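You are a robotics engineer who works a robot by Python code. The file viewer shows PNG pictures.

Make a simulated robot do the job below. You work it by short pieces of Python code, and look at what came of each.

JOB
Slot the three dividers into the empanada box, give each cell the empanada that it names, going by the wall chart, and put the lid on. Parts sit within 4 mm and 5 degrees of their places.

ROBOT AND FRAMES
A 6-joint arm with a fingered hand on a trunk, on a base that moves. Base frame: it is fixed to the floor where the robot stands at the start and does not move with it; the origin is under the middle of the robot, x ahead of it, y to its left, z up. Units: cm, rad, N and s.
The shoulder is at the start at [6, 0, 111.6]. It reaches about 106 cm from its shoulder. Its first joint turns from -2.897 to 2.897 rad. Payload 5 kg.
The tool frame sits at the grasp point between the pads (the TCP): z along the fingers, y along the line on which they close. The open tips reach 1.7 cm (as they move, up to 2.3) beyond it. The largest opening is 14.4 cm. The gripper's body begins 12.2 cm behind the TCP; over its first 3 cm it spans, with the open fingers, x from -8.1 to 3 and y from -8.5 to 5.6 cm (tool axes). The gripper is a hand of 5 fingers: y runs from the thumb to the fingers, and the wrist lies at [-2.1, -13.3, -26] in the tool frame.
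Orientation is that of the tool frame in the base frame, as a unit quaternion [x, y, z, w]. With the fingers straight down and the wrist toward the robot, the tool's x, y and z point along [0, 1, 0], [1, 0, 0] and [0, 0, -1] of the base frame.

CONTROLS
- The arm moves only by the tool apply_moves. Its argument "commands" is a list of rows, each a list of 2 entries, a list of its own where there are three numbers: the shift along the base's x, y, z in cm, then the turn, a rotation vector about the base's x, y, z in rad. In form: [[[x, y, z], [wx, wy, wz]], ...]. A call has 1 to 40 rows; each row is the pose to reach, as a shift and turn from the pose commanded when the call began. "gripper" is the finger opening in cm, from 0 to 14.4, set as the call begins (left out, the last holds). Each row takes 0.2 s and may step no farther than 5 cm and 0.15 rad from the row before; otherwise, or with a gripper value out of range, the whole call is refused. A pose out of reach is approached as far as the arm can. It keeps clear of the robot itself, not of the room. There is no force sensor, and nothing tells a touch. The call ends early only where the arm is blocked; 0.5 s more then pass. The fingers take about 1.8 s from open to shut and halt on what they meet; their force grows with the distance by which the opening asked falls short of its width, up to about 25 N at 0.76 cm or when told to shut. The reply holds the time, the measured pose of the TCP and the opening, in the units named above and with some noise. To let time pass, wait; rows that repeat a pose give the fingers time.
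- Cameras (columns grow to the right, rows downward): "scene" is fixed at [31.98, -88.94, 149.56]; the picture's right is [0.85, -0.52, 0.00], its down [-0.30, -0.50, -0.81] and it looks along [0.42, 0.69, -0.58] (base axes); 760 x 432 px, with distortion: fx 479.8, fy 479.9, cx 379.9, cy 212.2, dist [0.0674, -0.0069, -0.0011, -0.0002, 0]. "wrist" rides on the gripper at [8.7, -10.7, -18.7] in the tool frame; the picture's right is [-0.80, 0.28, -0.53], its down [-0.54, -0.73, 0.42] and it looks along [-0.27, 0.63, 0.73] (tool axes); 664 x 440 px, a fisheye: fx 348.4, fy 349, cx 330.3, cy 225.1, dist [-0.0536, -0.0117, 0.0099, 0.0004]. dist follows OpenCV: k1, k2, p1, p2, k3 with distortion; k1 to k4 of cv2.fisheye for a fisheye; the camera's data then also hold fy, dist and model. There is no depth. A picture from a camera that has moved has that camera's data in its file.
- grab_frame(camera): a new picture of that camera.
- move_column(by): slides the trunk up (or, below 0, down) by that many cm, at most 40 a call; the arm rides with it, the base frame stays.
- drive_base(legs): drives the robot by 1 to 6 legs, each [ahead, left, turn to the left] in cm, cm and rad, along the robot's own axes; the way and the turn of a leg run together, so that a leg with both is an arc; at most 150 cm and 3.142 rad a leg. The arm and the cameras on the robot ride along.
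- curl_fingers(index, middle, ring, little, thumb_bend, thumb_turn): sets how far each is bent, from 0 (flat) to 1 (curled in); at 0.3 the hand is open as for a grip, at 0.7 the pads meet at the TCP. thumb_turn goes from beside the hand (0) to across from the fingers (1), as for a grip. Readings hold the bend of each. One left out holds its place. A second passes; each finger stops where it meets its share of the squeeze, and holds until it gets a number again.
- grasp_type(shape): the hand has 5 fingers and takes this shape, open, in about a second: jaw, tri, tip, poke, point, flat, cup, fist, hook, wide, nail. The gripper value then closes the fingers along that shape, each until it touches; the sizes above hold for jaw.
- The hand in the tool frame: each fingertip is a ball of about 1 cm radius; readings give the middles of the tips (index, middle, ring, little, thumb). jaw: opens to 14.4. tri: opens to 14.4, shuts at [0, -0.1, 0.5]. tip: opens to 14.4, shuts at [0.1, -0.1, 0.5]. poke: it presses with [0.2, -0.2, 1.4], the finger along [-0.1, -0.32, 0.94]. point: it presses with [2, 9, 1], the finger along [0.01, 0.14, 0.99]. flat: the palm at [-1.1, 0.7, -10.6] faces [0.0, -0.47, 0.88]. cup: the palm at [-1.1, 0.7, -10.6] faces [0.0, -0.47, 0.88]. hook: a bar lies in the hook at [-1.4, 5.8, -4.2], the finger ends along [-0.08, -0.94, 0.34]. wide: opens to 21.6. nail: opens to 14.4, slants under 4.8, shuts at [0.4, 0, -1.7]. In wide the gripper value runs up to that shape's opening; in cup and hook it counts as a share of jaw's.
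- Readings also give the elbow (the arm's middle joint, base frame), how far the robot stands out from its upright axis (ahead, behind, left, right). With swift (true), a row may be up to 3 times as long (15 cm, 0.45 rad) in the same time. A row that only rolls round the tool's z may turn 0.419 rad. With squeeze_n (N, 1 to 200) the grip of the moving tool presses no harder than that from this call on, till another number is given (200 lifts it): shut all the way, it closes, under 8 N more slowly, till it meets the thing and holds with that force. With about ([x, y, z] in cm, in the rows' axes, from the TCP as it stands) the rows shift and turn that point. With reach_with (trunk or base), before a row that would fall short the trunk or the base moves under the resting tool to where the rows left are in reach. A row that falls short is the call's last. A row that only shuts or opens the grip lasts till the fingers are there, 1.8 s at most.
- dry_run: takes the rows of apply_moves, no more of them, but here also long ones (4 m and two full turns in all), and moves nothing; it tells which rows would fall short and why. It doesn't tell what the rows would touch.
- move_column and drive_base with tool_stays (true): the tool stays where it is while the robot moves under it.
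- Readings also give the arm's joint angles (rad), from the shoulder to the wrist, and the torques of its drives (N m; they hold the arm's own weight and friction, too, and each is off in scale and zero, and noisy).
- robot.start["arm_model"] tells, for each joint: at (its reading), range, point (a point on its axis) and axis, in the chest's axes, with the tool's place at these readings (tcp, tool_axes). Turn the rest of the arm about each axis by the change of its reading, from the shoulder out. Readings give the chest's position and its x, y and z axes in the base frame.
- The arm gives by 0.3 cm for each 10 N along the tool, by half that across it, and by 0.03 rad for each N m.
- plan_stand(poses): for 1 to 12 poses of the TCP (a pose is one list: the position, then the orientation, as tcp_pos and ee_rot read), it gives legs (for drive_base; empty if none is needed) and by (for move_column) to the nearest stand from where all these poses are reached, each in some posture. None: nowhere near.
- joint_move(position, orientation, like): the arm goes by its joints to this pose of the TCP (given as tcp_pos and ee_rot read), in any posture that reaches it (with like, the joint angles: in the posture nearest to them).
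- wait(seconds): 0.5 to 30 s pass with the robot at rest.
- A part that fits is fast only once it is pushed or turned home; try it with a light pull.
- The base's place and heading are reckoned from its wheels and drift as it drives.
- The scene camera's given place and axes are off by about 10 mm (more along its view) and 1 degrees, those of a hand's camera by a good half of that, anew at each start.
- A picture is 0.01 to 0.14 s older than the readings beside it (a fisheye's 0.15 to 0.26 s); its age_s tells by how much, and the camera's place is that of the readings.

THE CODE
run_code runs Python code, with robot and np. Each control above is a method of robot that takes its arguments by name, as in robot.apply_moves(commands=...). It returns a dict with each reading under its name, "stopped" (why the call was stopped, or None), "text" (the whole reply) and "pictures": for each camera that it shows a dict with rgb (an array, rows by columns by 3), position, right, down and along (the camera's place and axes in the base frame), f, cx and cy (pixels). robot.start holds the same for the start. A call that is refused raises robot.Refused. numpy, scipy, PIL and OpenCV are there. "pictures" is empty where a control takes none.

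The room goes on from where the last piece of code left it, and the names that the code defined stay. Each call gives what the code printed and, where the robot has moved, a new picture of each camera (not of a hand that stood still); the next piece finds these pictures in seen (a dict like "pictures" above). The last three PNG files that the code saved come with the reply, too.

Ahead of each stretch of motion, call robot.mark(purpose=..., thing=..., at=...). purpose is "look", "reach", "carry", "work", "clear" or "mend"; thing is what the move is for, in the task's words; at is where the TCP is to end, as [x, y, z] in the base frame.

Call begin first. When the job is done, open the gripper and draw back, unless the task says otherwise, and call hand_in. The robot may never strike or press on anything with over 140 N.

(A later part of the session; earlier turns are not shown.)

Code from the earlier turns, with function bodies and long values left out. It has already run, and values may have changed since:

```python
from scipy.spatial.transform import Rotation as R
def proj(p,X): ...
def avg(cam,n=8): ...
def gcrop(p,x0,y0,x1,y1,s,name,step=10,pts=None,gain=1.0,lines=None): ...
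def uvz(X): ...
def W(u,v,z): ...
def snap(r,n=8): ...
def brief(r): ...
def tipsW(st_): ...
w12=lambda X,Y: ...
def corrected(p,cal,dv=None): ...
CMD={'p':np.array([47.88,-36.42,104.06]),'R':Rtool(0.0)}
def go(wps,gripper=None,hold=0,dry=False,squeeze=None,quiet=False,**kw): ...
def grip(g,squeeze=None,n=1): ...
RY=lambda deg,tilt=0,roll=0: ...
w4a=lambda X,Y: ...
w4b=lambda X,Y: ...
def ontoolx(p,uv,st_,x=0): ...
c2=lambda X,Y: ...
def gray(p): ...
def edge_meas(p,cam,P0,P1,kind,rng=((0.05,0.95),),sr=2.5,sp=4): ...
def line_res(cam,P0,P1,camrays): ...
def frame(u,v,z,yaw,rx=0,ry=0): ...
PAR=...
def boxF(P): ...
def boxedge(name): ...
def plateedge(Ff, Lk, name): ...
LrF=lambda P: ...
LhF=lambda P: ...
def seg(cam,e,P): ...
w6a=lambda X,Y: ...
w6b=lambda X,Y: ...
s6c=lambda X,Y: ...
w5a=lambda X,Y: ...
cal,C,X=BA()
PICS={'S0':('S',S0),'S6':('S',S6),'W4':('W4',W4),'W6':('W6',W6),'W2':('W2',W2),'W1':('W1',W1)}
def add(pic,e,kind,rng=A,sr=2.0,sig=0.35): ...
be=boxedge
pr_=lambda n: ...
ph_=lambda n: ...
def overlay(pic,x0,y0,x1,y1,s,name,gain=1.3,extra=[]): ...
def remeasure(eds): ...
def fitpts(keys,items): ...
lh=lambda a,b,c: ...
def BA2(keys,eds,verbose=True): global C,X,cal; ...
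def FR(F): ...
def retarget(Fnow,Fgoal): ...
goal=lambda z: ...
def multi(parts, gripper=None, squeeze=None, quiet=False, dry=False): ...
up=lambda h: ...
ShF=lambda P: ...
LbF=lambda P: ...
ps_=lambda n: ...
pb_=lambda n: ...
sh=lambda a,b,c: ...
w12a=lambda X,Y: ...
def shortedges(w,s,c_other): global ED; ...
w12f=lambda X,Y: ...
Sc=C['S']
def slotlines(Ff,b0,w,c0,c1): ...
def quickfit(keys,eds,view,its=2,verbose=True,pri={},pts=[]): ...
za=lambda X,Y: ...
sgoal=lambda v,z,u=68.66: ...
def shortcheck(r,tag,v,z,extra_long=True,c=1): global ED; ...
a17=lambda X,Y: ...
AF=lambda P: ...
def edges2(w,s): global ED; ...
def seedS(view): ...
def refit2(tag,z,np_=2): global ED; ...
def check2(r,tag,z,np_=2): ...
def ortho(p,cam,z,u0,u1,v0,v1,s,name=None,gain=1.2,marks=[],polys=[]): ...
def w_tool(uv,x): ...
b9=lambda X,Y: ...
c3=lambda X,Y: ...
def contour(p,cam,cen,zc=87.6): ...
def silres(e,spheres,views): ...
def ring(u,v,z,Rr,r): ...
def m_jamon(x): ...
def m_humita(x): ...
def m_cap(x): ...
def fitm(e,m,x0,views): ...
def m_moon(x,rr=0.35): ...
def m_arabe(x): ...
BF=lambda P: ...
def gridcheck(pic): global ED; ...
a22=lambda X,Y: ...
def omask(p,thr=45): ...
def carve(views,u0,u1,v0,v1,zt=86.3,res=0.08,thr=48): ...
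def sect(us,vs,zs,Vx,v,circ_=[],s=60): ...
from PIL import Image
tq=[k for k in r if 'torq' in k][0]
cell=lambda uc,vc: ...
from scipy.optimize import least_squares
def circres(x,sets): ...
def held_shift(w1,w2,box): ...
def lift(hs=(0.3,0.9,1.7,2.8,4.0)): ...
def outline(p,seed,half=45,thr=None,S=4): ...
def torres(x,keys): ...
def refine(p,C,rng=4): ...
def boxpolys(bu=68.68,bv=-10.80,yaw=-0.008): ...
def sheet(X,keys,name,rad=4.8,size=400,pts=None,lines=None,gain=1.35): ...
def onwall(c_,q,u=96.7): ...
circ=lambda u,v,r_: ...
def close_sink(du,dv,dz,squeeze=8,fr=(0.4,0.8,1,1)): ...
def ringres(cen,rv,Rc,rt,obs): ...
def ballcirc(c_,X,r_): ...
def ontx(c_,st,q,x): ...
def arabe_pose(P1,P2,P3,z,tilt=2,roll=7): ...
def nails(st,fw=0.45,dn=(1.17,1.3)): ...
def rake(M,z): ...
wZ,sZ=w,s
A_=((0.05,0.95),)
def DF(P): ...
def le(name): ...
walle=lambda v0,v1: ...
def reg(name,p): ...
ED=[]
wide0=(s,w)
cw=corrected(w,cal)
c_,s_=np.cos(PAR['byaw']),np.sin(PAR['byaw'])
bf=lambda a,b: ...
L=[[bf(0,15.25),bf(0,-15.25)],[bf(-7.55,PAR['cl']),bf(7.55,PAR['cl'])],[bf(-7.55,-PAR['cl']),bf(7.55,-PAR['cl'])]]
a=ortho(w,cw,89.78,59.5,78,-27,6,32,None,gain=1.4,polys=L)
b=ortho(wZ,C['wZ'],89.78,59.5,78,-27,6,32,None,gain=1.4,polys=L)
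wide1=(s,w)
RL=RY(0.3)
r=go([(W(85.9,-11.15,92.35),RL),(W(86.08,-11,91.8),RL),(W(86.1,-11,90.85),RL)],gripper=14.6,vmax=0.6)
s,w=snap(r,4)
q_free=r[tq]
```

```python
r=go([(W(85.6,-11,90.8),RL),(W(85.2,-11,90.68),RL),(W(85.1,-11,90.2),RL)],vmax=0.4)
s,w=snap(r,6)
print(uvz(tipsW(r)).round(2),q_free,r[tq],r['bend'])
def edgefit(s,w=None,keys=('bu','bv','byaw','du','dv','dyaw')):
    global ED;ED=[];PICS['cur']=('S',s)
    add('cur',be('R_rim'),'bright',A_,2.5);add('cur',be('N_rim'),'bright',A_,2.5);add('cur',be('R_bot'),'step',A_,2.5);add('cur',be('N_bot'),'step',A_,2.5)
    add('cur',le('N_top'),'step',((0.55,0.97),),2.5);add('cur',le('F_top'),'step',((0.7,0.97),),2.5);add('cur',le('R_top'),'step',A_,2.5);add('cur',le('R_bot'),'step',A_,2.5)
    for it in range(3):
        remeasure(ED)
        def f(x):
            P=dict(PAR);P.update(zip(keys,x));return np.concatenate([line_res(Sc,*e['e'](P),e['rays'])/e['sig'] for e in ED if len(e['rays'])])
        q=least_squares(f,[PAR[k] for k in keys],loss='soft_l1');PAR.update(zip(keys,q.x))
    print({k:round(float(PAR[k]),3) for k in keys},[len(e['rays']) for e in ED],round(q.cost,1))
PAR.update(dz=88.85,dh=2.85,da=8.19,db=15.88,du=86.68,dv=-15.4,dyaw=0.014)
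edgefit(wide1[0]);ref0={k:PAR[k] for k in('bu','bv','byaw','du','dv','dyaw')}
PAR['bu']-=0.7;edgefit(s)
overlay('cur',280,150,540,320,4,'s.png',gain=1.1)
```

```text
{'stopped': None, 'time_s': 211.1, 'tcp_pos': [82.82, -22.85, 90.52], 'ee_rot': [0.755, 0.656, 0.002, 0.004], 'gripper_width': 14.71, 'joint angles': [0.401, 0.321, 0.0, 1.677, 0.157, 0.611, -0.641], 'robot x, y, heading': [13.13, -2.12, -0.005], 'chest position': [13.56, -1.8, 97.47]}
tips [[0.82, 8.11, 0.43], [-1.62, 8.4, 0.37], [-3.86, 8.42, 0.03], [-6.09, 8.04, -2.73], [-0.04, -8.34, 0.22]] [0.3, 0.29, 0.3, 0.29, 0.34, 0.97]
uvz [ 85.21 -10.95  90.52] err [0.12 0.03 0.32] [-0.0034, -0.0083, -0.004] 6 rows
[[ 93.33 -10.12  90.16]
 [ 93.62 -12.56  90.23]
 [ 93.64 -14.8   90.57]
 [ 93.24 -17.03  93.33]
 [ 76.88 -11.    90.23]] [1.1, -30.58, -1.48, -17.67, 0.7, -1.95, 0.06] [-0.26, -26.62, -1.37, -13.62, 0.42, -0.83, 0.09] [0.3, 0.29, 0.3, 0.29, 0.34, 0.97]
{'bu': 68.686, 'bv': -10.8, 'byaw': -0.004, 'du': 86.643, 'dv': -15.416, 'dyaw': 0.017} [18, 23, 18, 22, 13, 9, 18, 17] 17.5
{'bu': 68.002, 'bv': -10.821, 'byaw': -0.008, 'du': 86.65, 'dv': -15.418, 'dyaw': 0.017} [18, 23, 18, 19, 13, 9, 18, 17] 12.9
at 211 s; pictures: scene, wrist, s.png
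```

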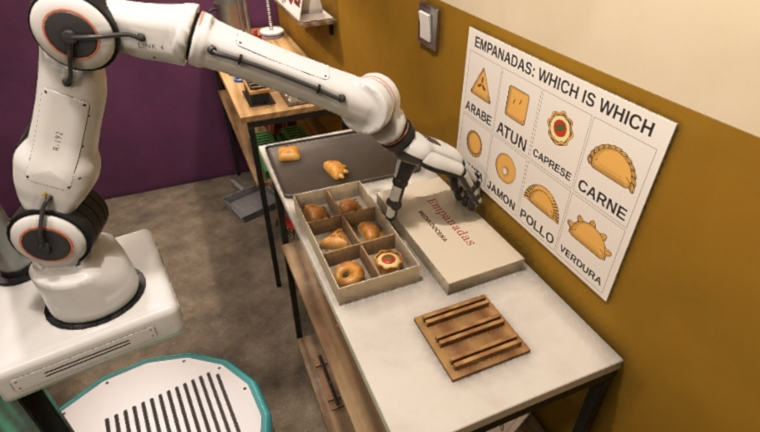

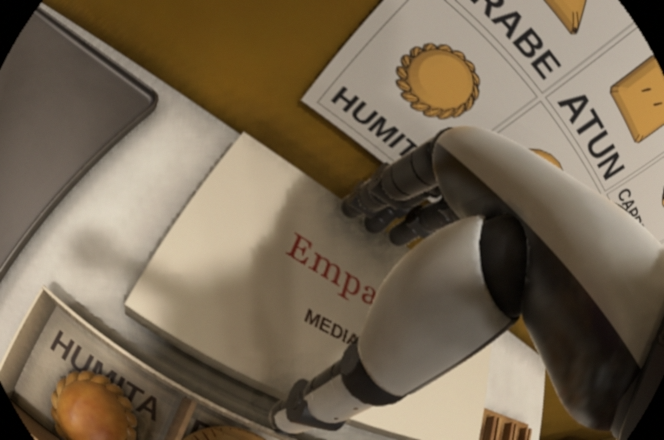

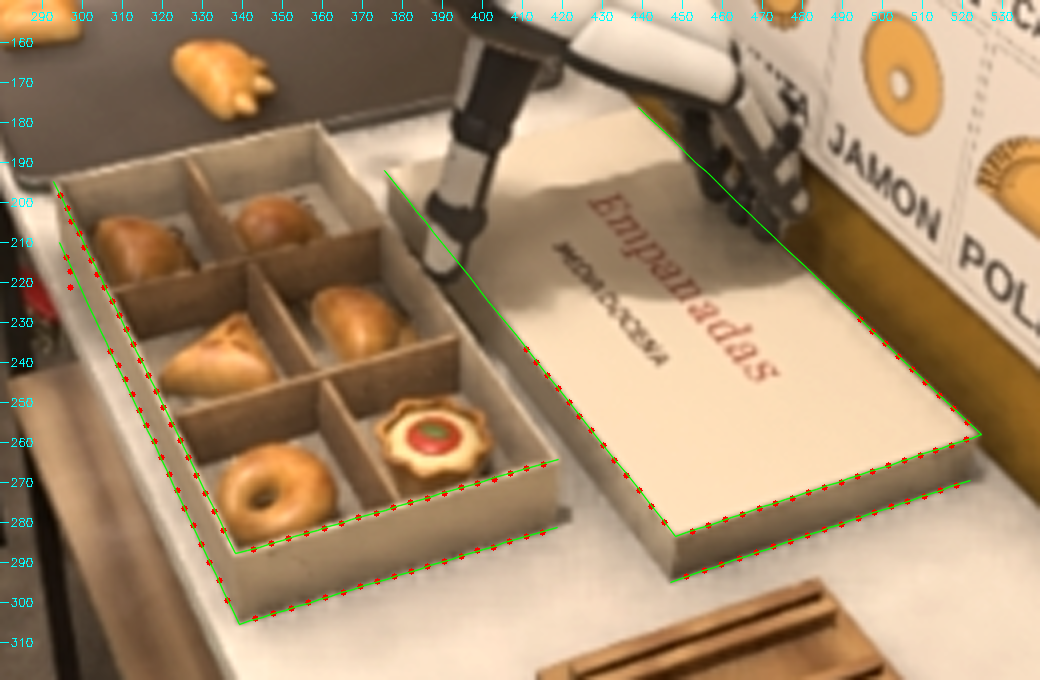

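```python
r=go([(W(83.25,-11,90.2),RL)],vmax=0.45)
s,w=snap(r,6)
print(uvz(tipsW(r)).round(2),r[tq],r['bend'])
gcrop(s,280,150,540,320,4,'s0.png',gain=1.1)
sv=dict(PAR)
PAR['bu']-=1.8;PAR['du']-=1.7;edgefit(s)
overlay('cur',280,150,540,320,4,'s.png',gain=1.1)
```

```text
{'stopped': None, 'time_s': 212.9, 'tcp_pos': [81.17, -22.53, 90.51], 'ee_rot': [0.754, 0.656, 0.003, 0.008], 'gripper_width': 14.56, 'joint angles': [0.412, 0.272, 0.0, 1.747, 0.192, 0.583, -0.672], 'robot x, y, heading': [13.13, -2.12, -0.005], 'chest position': [13.55, -1.79, 97.47]}
tips [[0.82, 8.11, 0.43], [-1.59, 8.31, 0.55], [-3.86, 8.42, 0.03], [-6.09, 8.04, -2.73], [0.07, -8.29, 0.37]] [0.3, 0.3, 0.3, 0.29, 0.33, 0.97]
uvz [ 83.53 -10.87  90.51] err [0.3  0.09 0.31] [-0.0081, -0.015, -0.0026] 6 rows
[[ 91.65 -10.03  90.21]
 [ 91.86 -12.44  90.1 ]
 [ 91.96 -14.71  90.64]
 [ 91.55 -16.92  93.4 ]
 [ 75.25 -10.82  90.01]] [1.27, -24.94, -1.38, -13.1, 0.25, -0.62, 0.03] [0.3, 0.3, 0.3, 0.29, 0.33, 0.97]
{'bu': 66.214, 'bv': -10.813, 'byaw': -0.008, 'du': 84.45, 'dv': -15.444, 'dyaw': 0.018} [19, 22, 18, 21, 13, 7, 18, 17] 54.4
at 213 s; pictures: scene, wrist, s0.png, s.png
```

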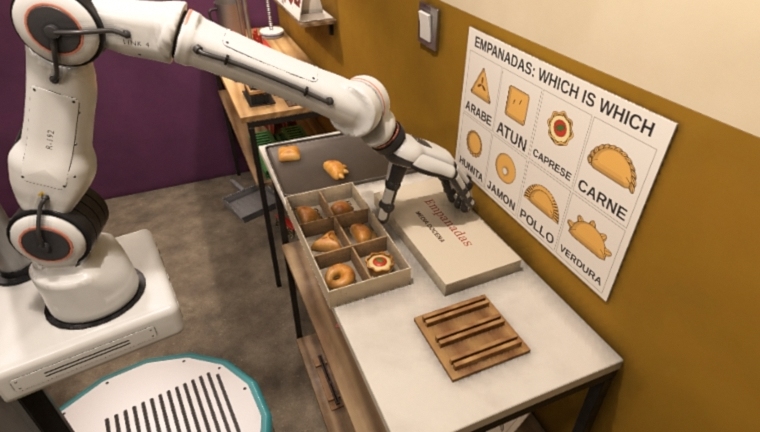

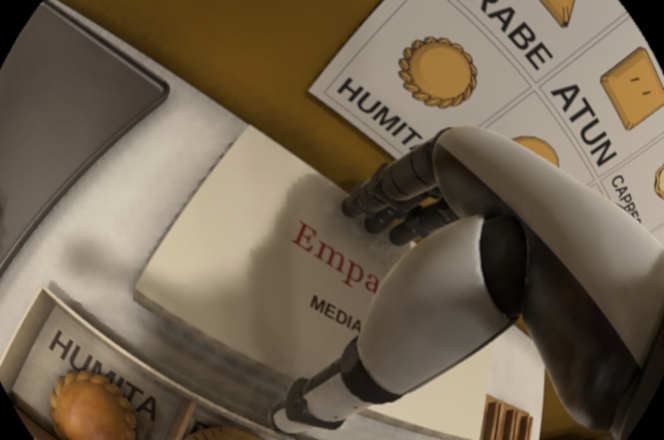

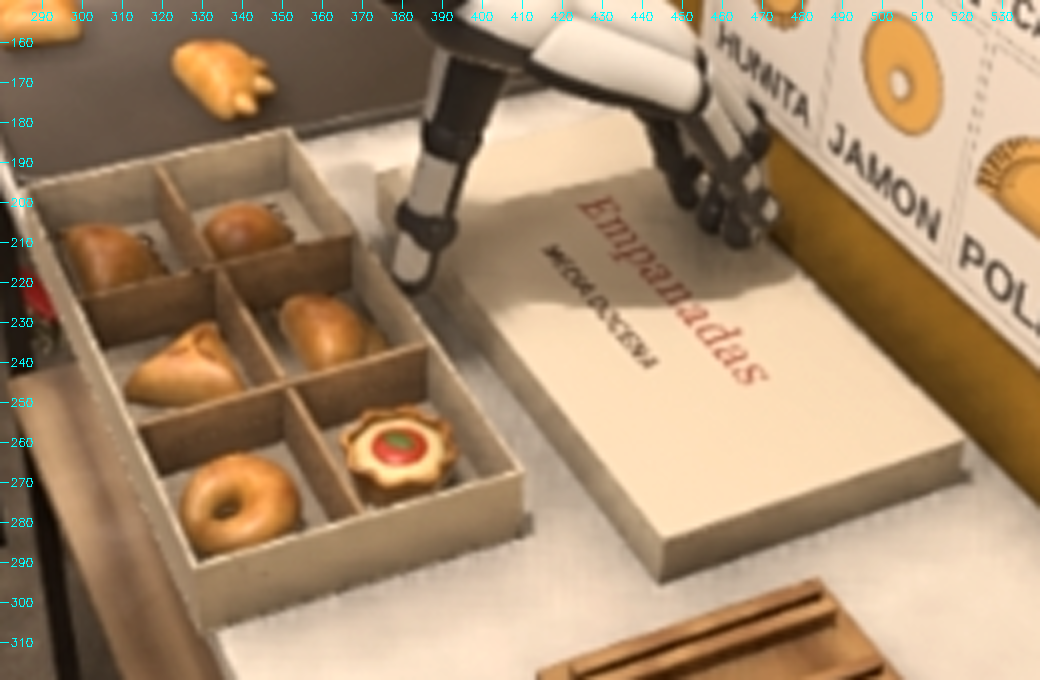

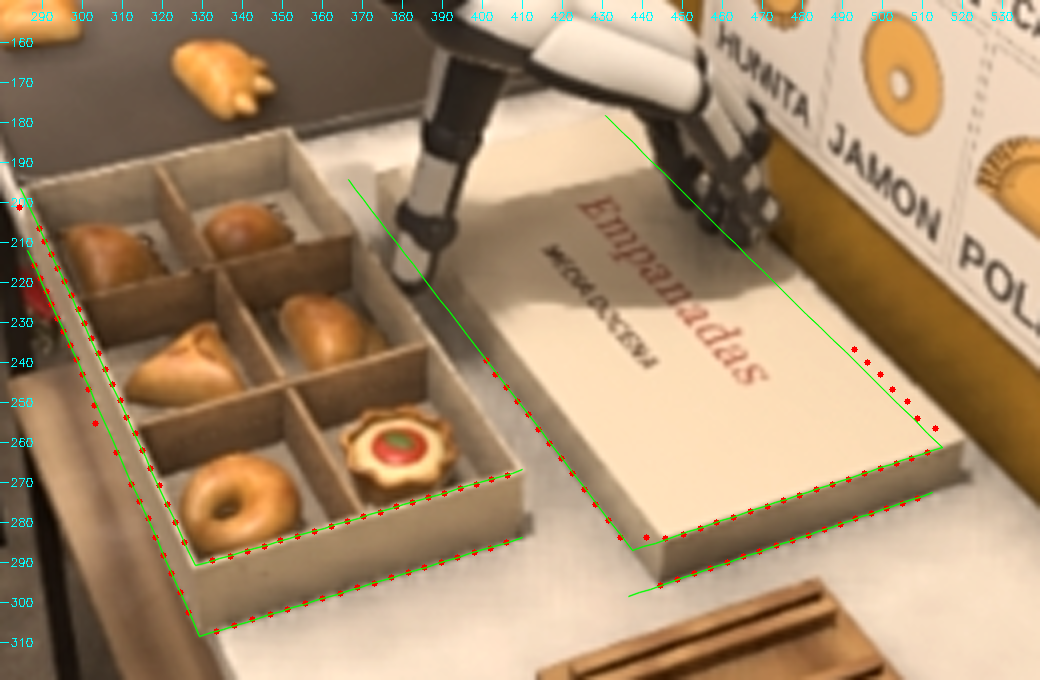

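```python
PAR.update(du=85.95,dv=-15.42,dyaw=0.017);edgefit(s)
overlay('cur',280,150,540,320,4,'s.png',gain=1.1)
wl1=(s,w)
gcrop(s,425,160,495,230,14,'a.png',gain=1.5,pts=proj(Sc,tipsW(r)[:4]))
```

```text
{'bu': 66.212, 'bv': -10.813, 'byaw': -0.008, 'du': 86.053, 'dv': -15.421, 'dyaw': 0.017} [19, 22, 18, 21, 13, 9, 18, 17] 20.1
at 213 s; pictures: s.png, a.png
```

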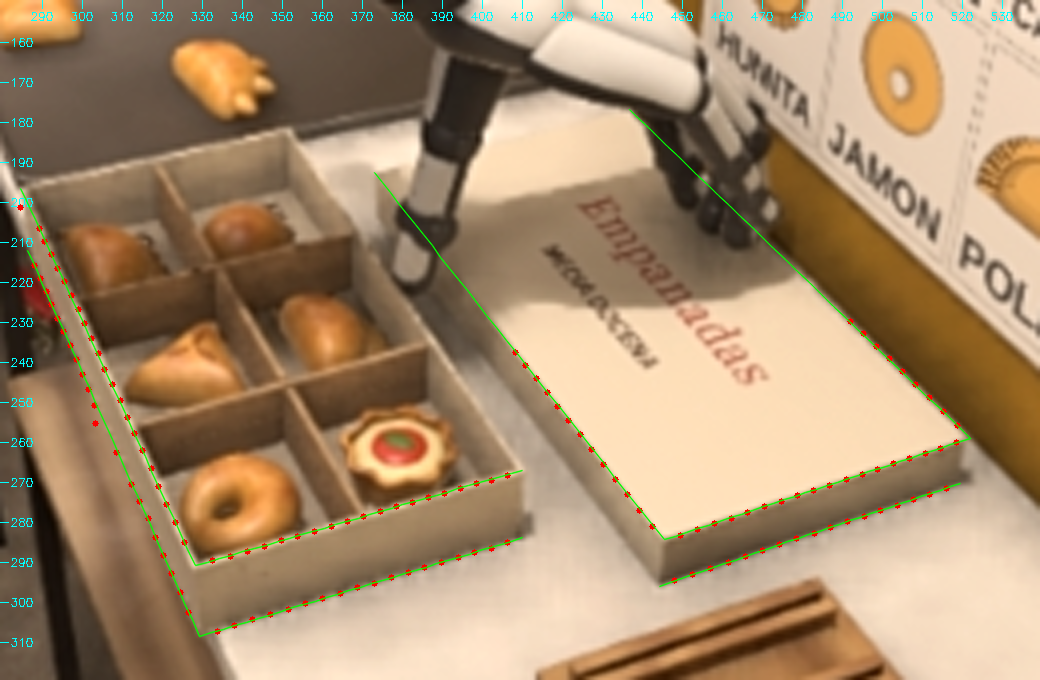

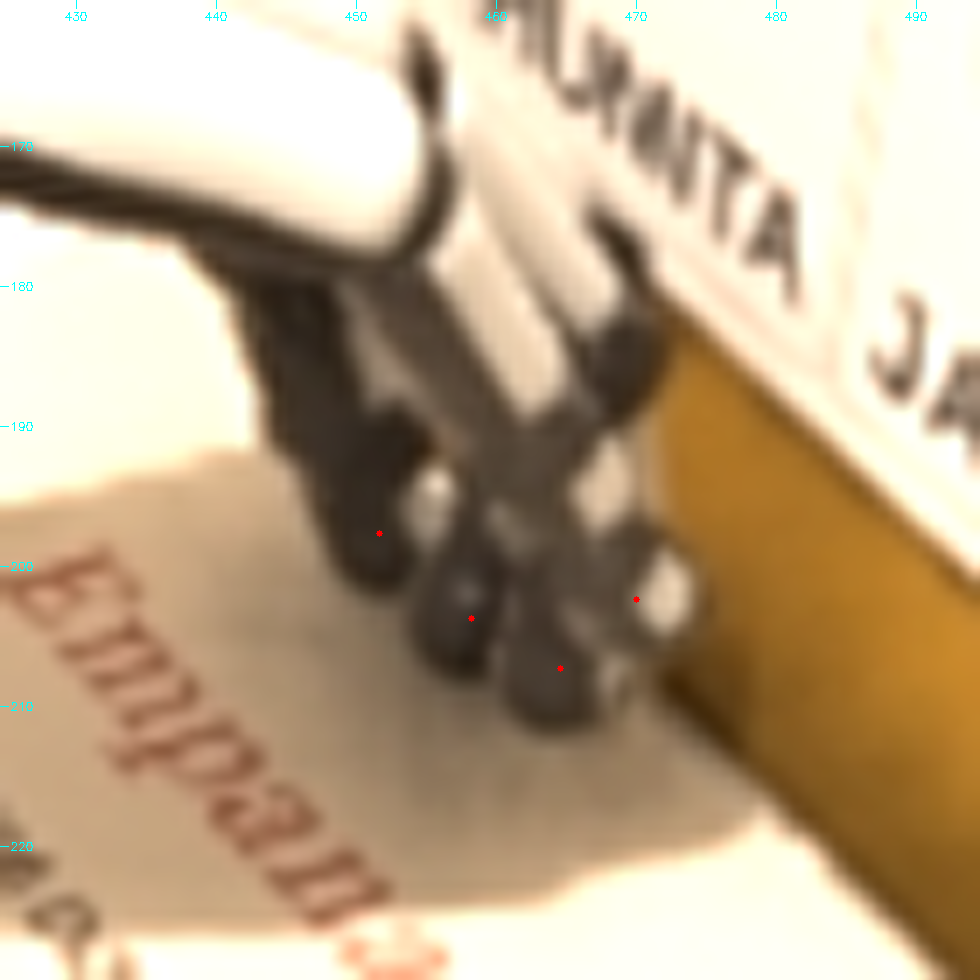

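```python
robot.mark(purpose='reach',thing='lid',at=[float(x) for x in W(85.05,-15,88.05)])
p0,R0=CMD['p'].copy(),CMD['R'].copy()
wps=[(W(84.45,-11.2,90.85),RY(0.4,-0.3)),(W(85.0,-12.6,90.8),RY(0.6,-2.2)),(W(85.35,-14.2,90.3),RY(0.9,-4.2)),(W(85.45,-15,89.7),RY(1.0,-5))]
rows=[[(p-p0).round(3).tolist(),R.from_matrix(Rr@R0.T).as_rotvec().round(5).tolist()] for p,Rr in wps]
r=robot.apply_moves(commands=rows,gripper=16.5);CMD['p'],CMD['R']=wps[-1];brief(r)
s,w=snap(r,6)
print(uvz(np.array(r['tcp_pos'])),uvz(tipsW(r)).round(2),r[tq])
edgefit(s)
gcrop(s,370,160,510,270,7,'s.png',gain=1.2,pts=proj(Sc,tipsW(r)))
```

```text
{'stopped': None, 'time_s': 214.2, 'tcp_pos': [82.62, -26.86, 89.7], 'ee_rot': [0.75, 0.66, 0.027, 0.032], 'gripper_width': 15.92, 'joint angles': [0.487, 0.333, 0.0, 1.709, 0.415, 0.536, -0.913], 'robot x, y, heading': [13.12, -2.12, -0.005], 'chest position': [13.56, -1.81, 97.47]}
tips [[0.94, 8.89, 0.2], [-1.57, 9.28, -0.11], [-3.92, 9.29, -0.55], [-6.05, 8.89, -3.27], [0.06, -9.28, -0.27]] [0.26, 0.26, 0.25, 0.22, 0.09, 0.97]
[[ 85.58 -14.95  89.7 ]] [[ 94.44 -13.89  90.24]
 [ 94.84 -16.39  90.59]
 [ 94.85 -18.74  91.03]
 [ 94.25 -20.87  93.71]
 [ 76.31 -15.02  89.19]] [1.21, -29.35, -1.89, -17.65, 0.79, -1.69, 0.05]
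{'bu': 66.196, 'bv': -10.814, 'byaw': -0.008, 'du': 86.059, 'dv': -15.42, 'dyaw': 0.017} [19, 23, 18, 21, 13, 9, 18, 17] 25.9
at 214 s; pictures: scene, wrist, s.png
```

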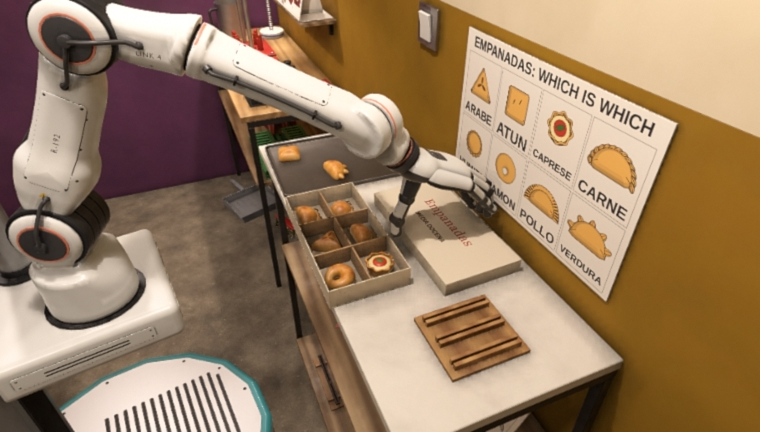

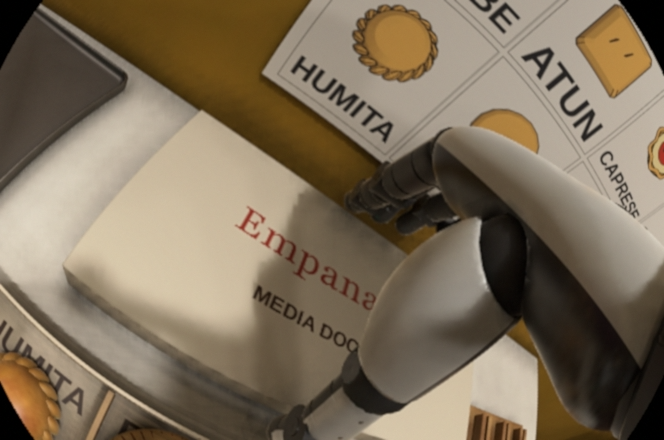

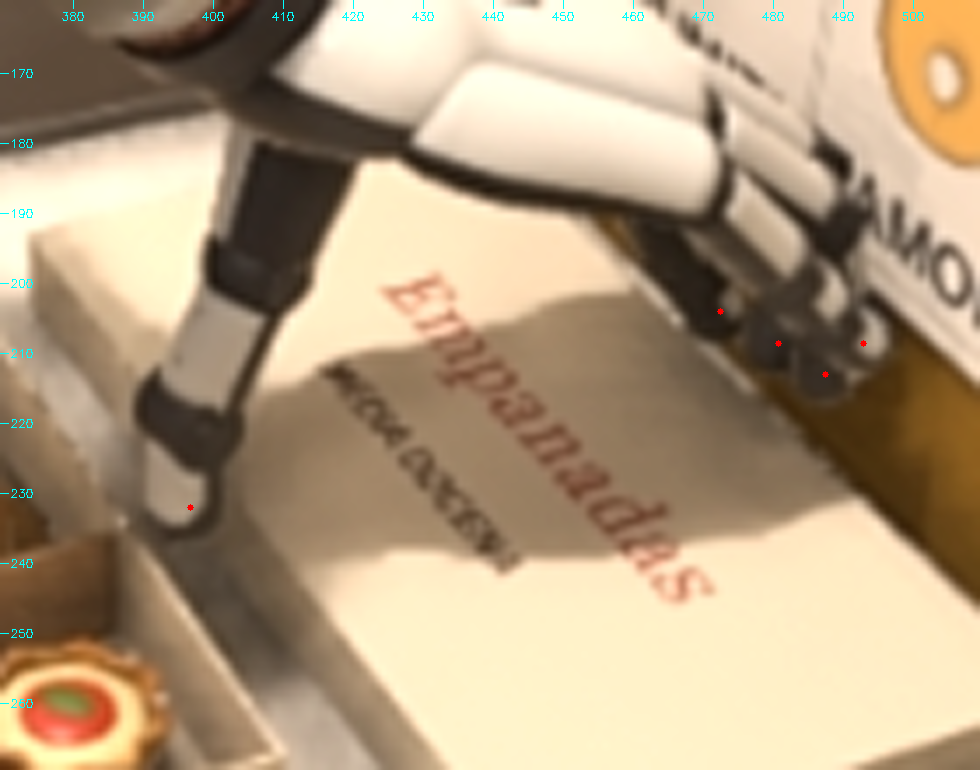

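```python
robot.mark(purpose='work',thing='lid: draw it off the wall',at=[float(x) for x in W(84.4,-15,88.85)])
q_free=r[tq];RL5=CMD['R']
r=multi([([(W(85.47,-15,88.87),RL5)],dict(vmax=0.4,ease=False)),([(W(84.35,-15,88.87),RL5)],dict(vmax=0.35,ease=False))])
s,w=snap(r,6)
print(uvz(tipsW(r)).round(2),q_free,r[tq])
gcrop(s,280,150,540,320,4,'s0.png',gain=1.1)
PAR['du']-=0.85;edgefit(s)
overlay('cur',280,150,540,320,4,'s.png',gain=1.1)
```

```text
{'stopped': None, 'time_s': 216.1, 'tcp_pos': [81.44, -26.7, 88.86], 'ee_rot': [0.751, 0.659, 0.028, 0.035], 'gripper_width': 16.42, 'joint angles': [0.492, 0.311, 0.0, 1.763, 0.468, 0.504, -0.956], 'robot x, y, heading': [13.13, -2.12, -0.005], 'chest position': [13.56, -1.81, 97.47]}
tips [[0.87, 9.25, -0.2], [-1.57, 9.28, -0.11], [-3.92, 9.29, -0.55], [-6.05, 8.89, -3.27], [0.06, -9.28, -0.27]] [0.26, 0.26, 0.25, 0.22, 0.07, 0.97]
uvz [ 84.39 -14.96  88.86] err [ 0.05  0.04 -0.01] [-0.0043, -0.0018, -0.0066] 7 rows
[[ 93.57 -13.98  89.88]
 [ 93.64 -16.42  89.81]
 [ 93.64 -18.77  90.25]
 [ 93.02 -20.9   92.94]
 [ 75.12 -15.    88.3 ]] [1.21, -29.35, -1.89, -17.65, 0.79, -1.69, 0.05] [0.47, -27.51, -1.9, -15.29, 0.67, -0.91, 0.1]
{'bu': 66.176, 'bv': -10.809, 'byaw': -0.008, 'du': 85.158, 'dv': -15.469, 'dyaw': 0.016} [19, 23, 18, 21, 13, 9, 18, 18] 25.2
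at 216 s; pictures: scene, wrist, s0.png, s.png
```

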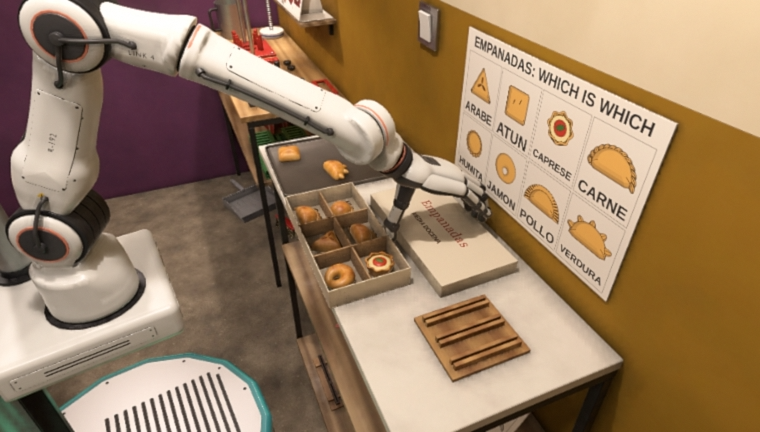

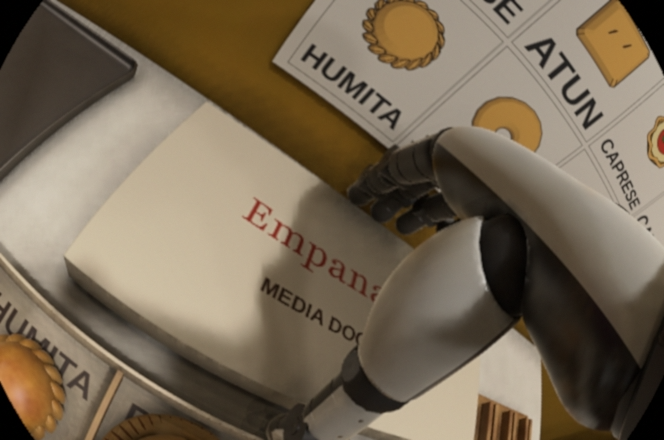

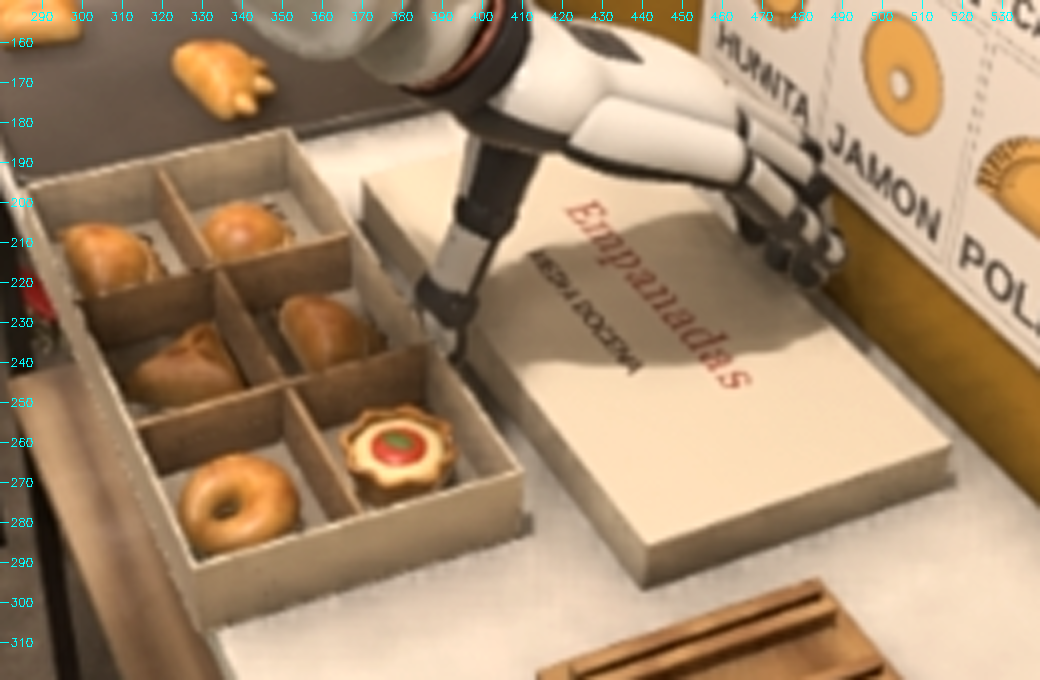

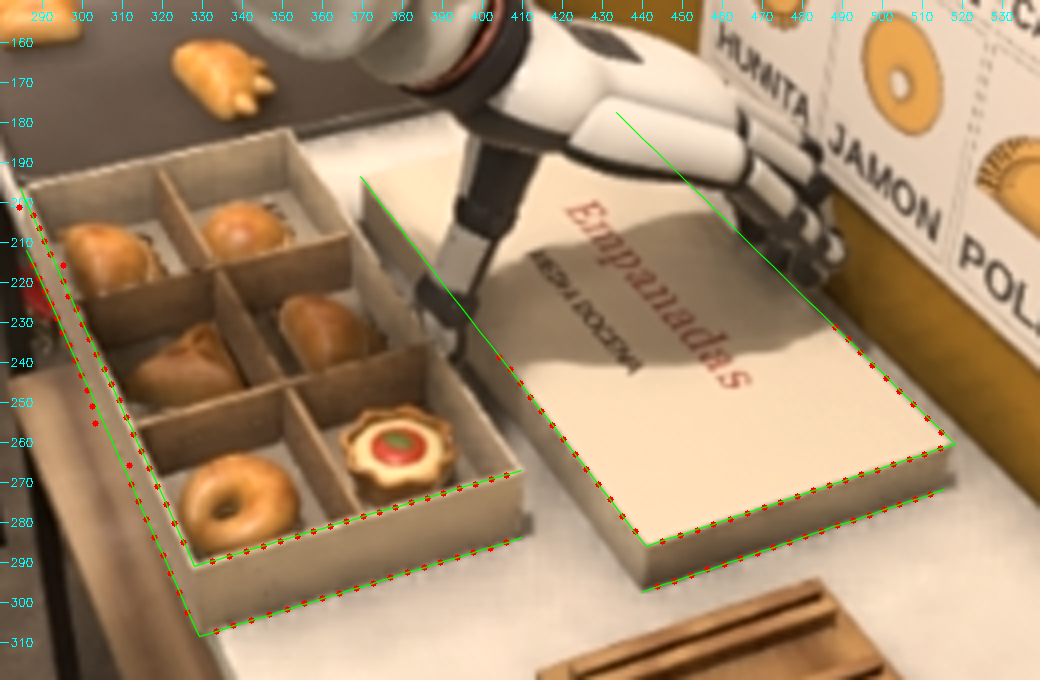

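```python
s=avg('scene',6);w=avg('wrist',6)
Image.fromarray(np.clip(w['rgb']*1.2,0,255).astype(np.uint8)).resize((1328,880),Image.LANCZOS).save('w.png')
gcrop(s,280,90,560,320,4,'s.png',gain=1.3)
```

```text
at 216 s; pictures: w.png, s.png
```

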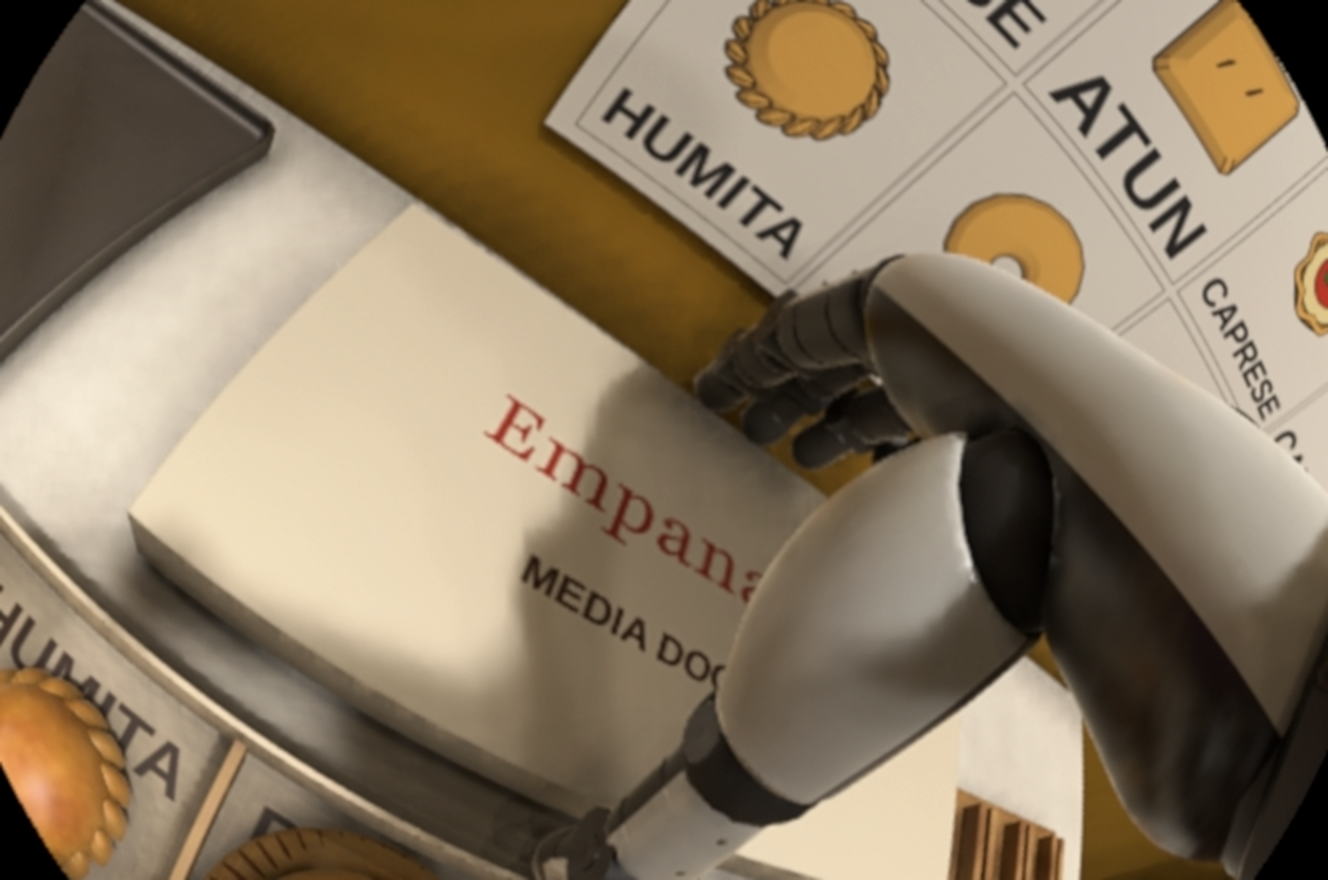

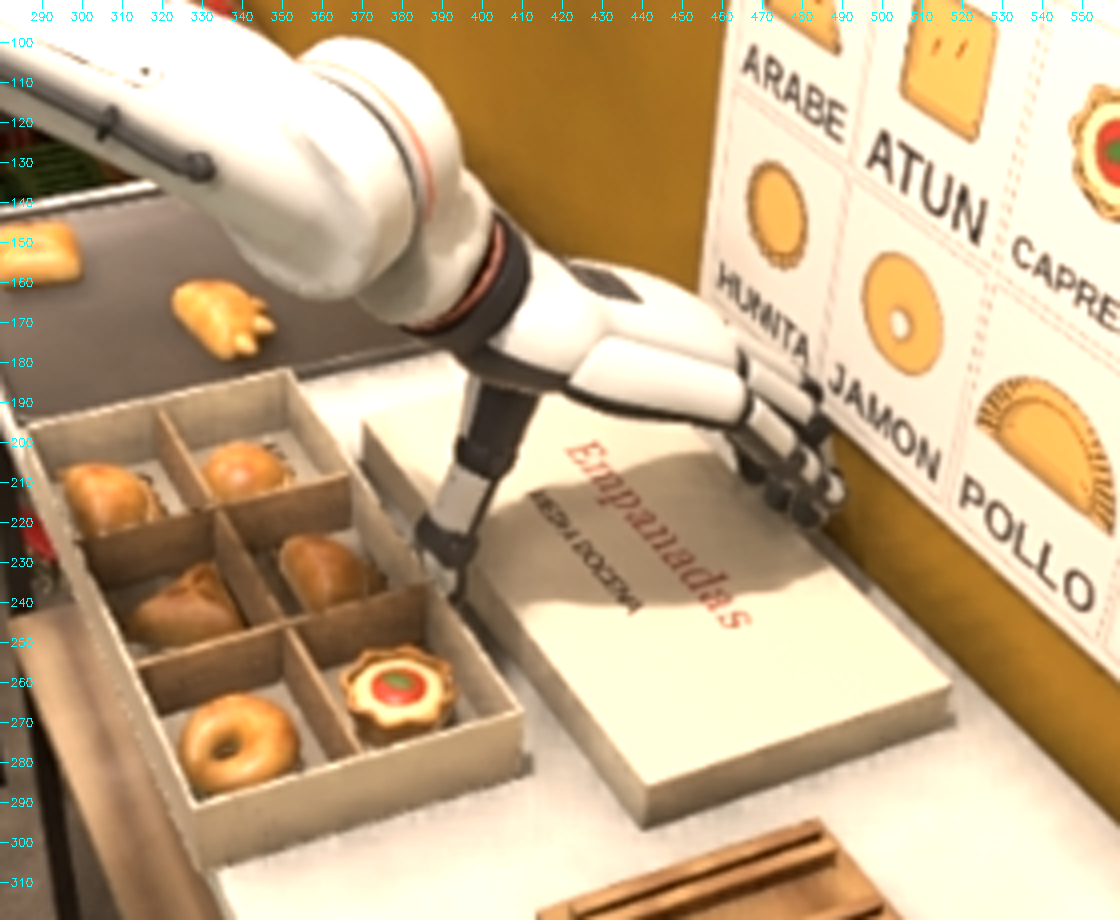

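```python
robot.mark(purpose='reach',thing='lid',at=W(85.05,-15,88.3).tolist())
r=go([(W(84.85,-15,88.95),RY(1.0,-5))],vmax=0.5,quiet=True)
r=go([(W(85.05,-15,88.9),RY(1.0,-4.5)),(W(85.05,-15,88.6),RY(1.0,-3))],gripper=17.1,vmax=0.3,wmax=0.015)
print(uvz(tipsW(r)),r['joint torques'])
s,w=snap(r,4)
Image.fromarray(np.clip(w['rgb']*1.2,0,255).astype(np.uint8)).resize((1328,880),Image.LANCZOS).save('w.png')
gcrop(s,360,150,520,290,7,'s.png',gain=1.3)
```

```text
{'stopped': None, 'time_s': 218.1, 'tcp_pos': [82.19, -26.88, 88.57], 'ee_rot': [0.75, 0.661, 0.019, 0.02], 'gripper_width': 17.24, 'joint angles': [0.485, 0.347, 0.0, 1.707, 0.387, 0.548, -0.894], 'robot x, y, heading': [13.13, -2.12, -0.005], 'chest position': [13.57, -1.82, 97.47]}
tips [[0.88, 9.5, -0.4], [-1.62, 9.62, -0.34], [-3.94, 9.66, -0.77], [-6.14, 9.31, -3.57], [0.09, -9.72, -0.59]] [0.26, 0.25, 0.24, 0.18, 0.0, 1.0]
uvz [ 85.16 -15.03  88.57] err [ 0.1  -0.05 -0.03] [0.0017, -0.003, -0.002] 5 rows
[[ 94.61 -14.01  89.49]
 [ 94.77 -16.5   89.44]
 [ 94.82 -18.83  89.86]
 [ 94.35 -21.04  92.63]
 [ 75.42 -15.09  88.62]] [0.9, -29.76, -0.99, -17.1, 1.02, -1.45, 0.01]
at 218 s; pictures: scene, wrist, w.png, s.png
```

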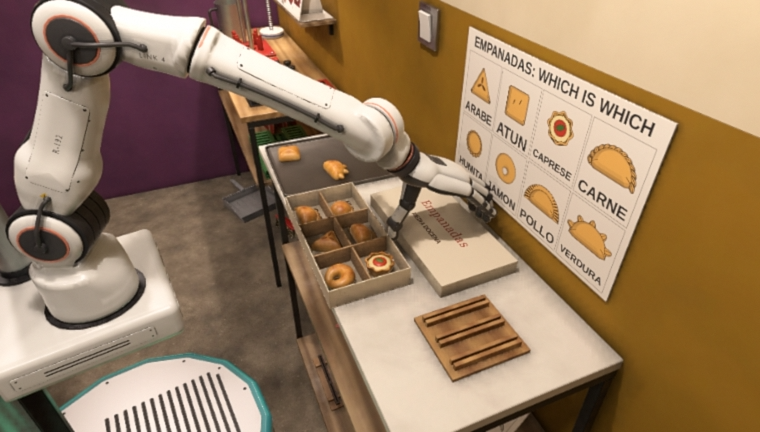

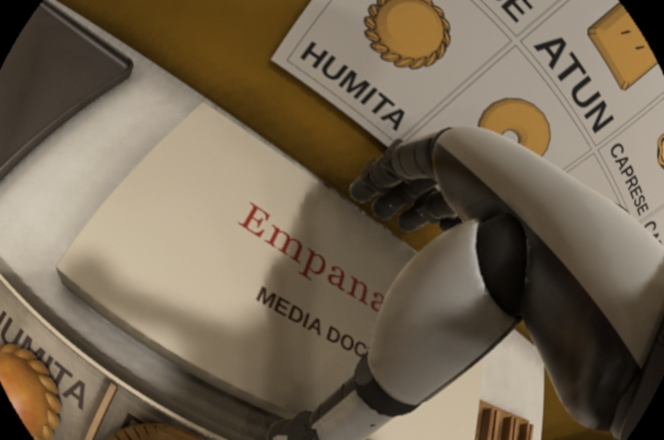

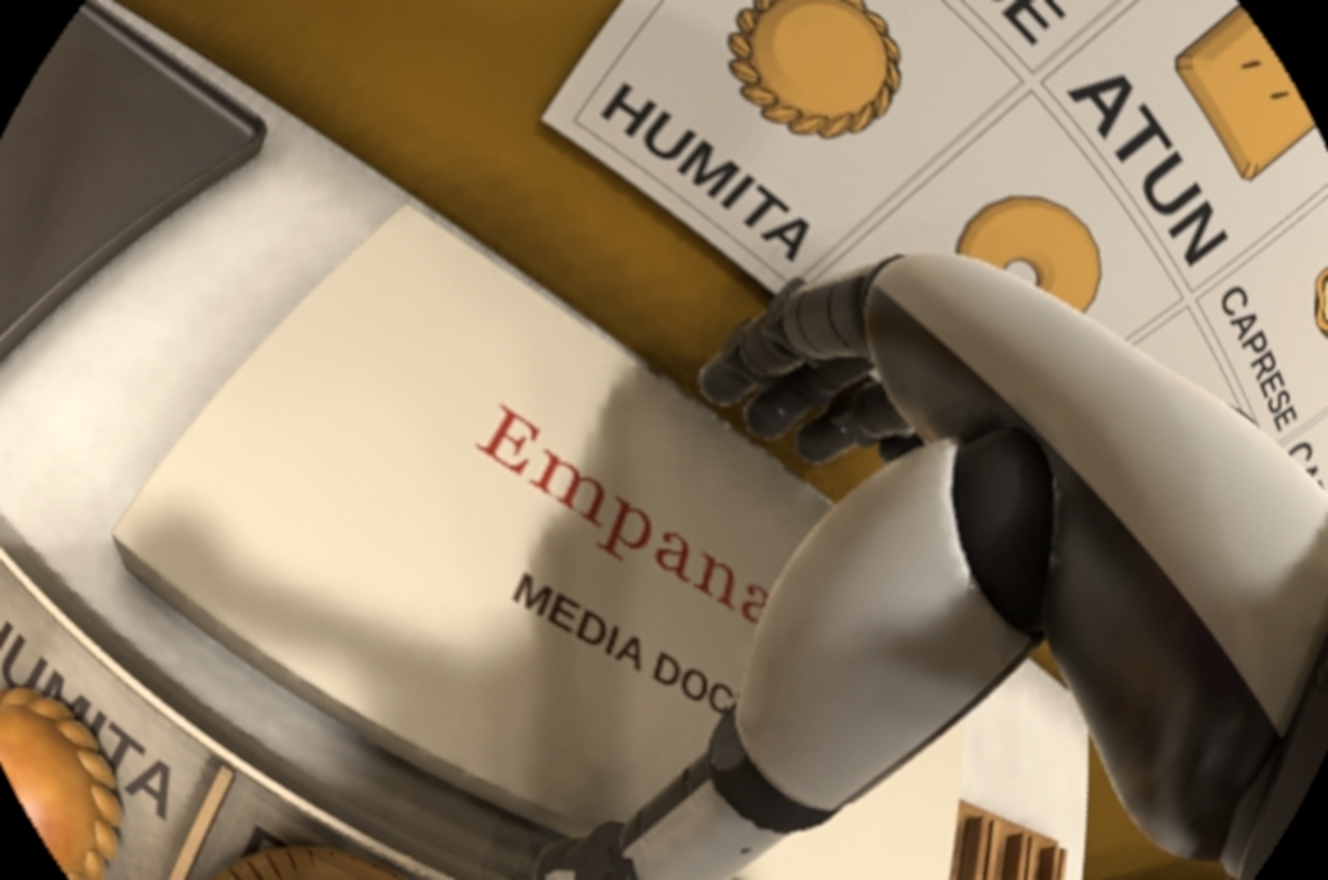

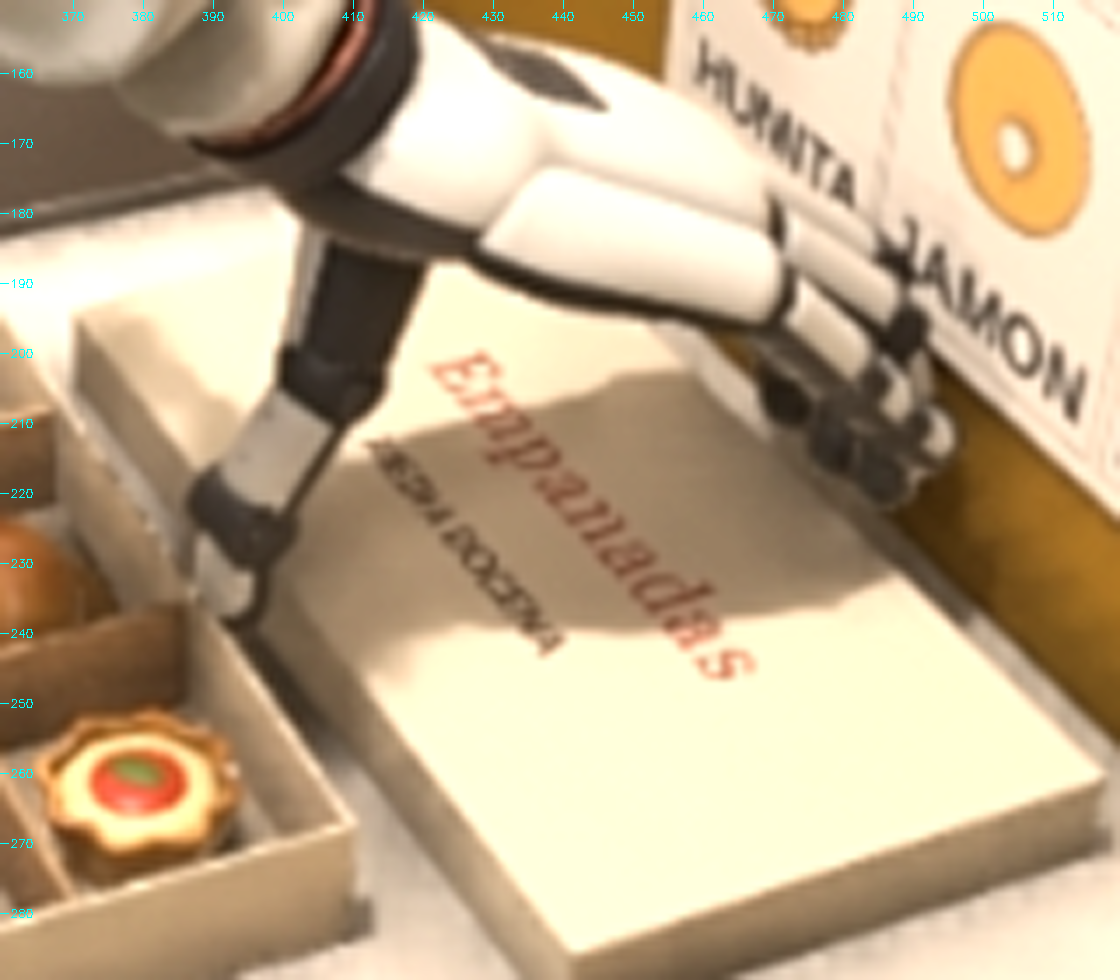

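```python
r=go([(W(84.95,-15,87.85),RY(1.0,-1.5))],vmax=0.35,wmax=0.012)
print(uvz(tipsW(r)),r['joint torques'])
s,w=snap(r,4)
Image.fromarray(np.clip(w['rgb']*1.2,0,255).astype(np.uint8)).resize((1328,880),Image.LANCZOS).save('w.png')
gcrop(s,360,150,520,290,7,'s.png',gain=1.3)
```

```text
{'stopped': None, 'time_s': 219.3, 'tcp_pos': [82.04, -26.79, 87.86], 'ee_rot': [0.751, 0.66, 0.011, 0.007], 'gripper_width': 17.24, 'joint angles': [0.482, 0.367, 0.0, 1.688, 0.333, 0.576, -0.855], 'robot x, y, heading': [13.13, -2.12, -0.005], 'chest position': [13.57, -1.81, 97.47]}
tips [[0.88, 9.5, -0.4], [-1.62, 9.62, -0.34], [-3.94, 9.66, -0.77], [-6.14, 9.31, -3.57], [0.09, -9.72, -0.59]] [0.26, 0.25, 0.24, 0.18, 0.0, 1.0]
uvz [ 85.   -14.96  87.86] err [0.05 0.03 0.01] [0.0074, 0.0002, -0.0048] 4 rows
[[ 94.47 -13.97  88.5 ]
 [ 94.62 -16.47  88.43]
 [ 94.68 -18.79  88.84]
 [ 94.29 -21.01  91.62]
 [ 75.26 -15.    88.21]] [0.46, -30.52, -1.91, -17.15, 0.86, -1.66, 0.08]
at 219 s; pictures: scene, wrist, w.png, s.png
```

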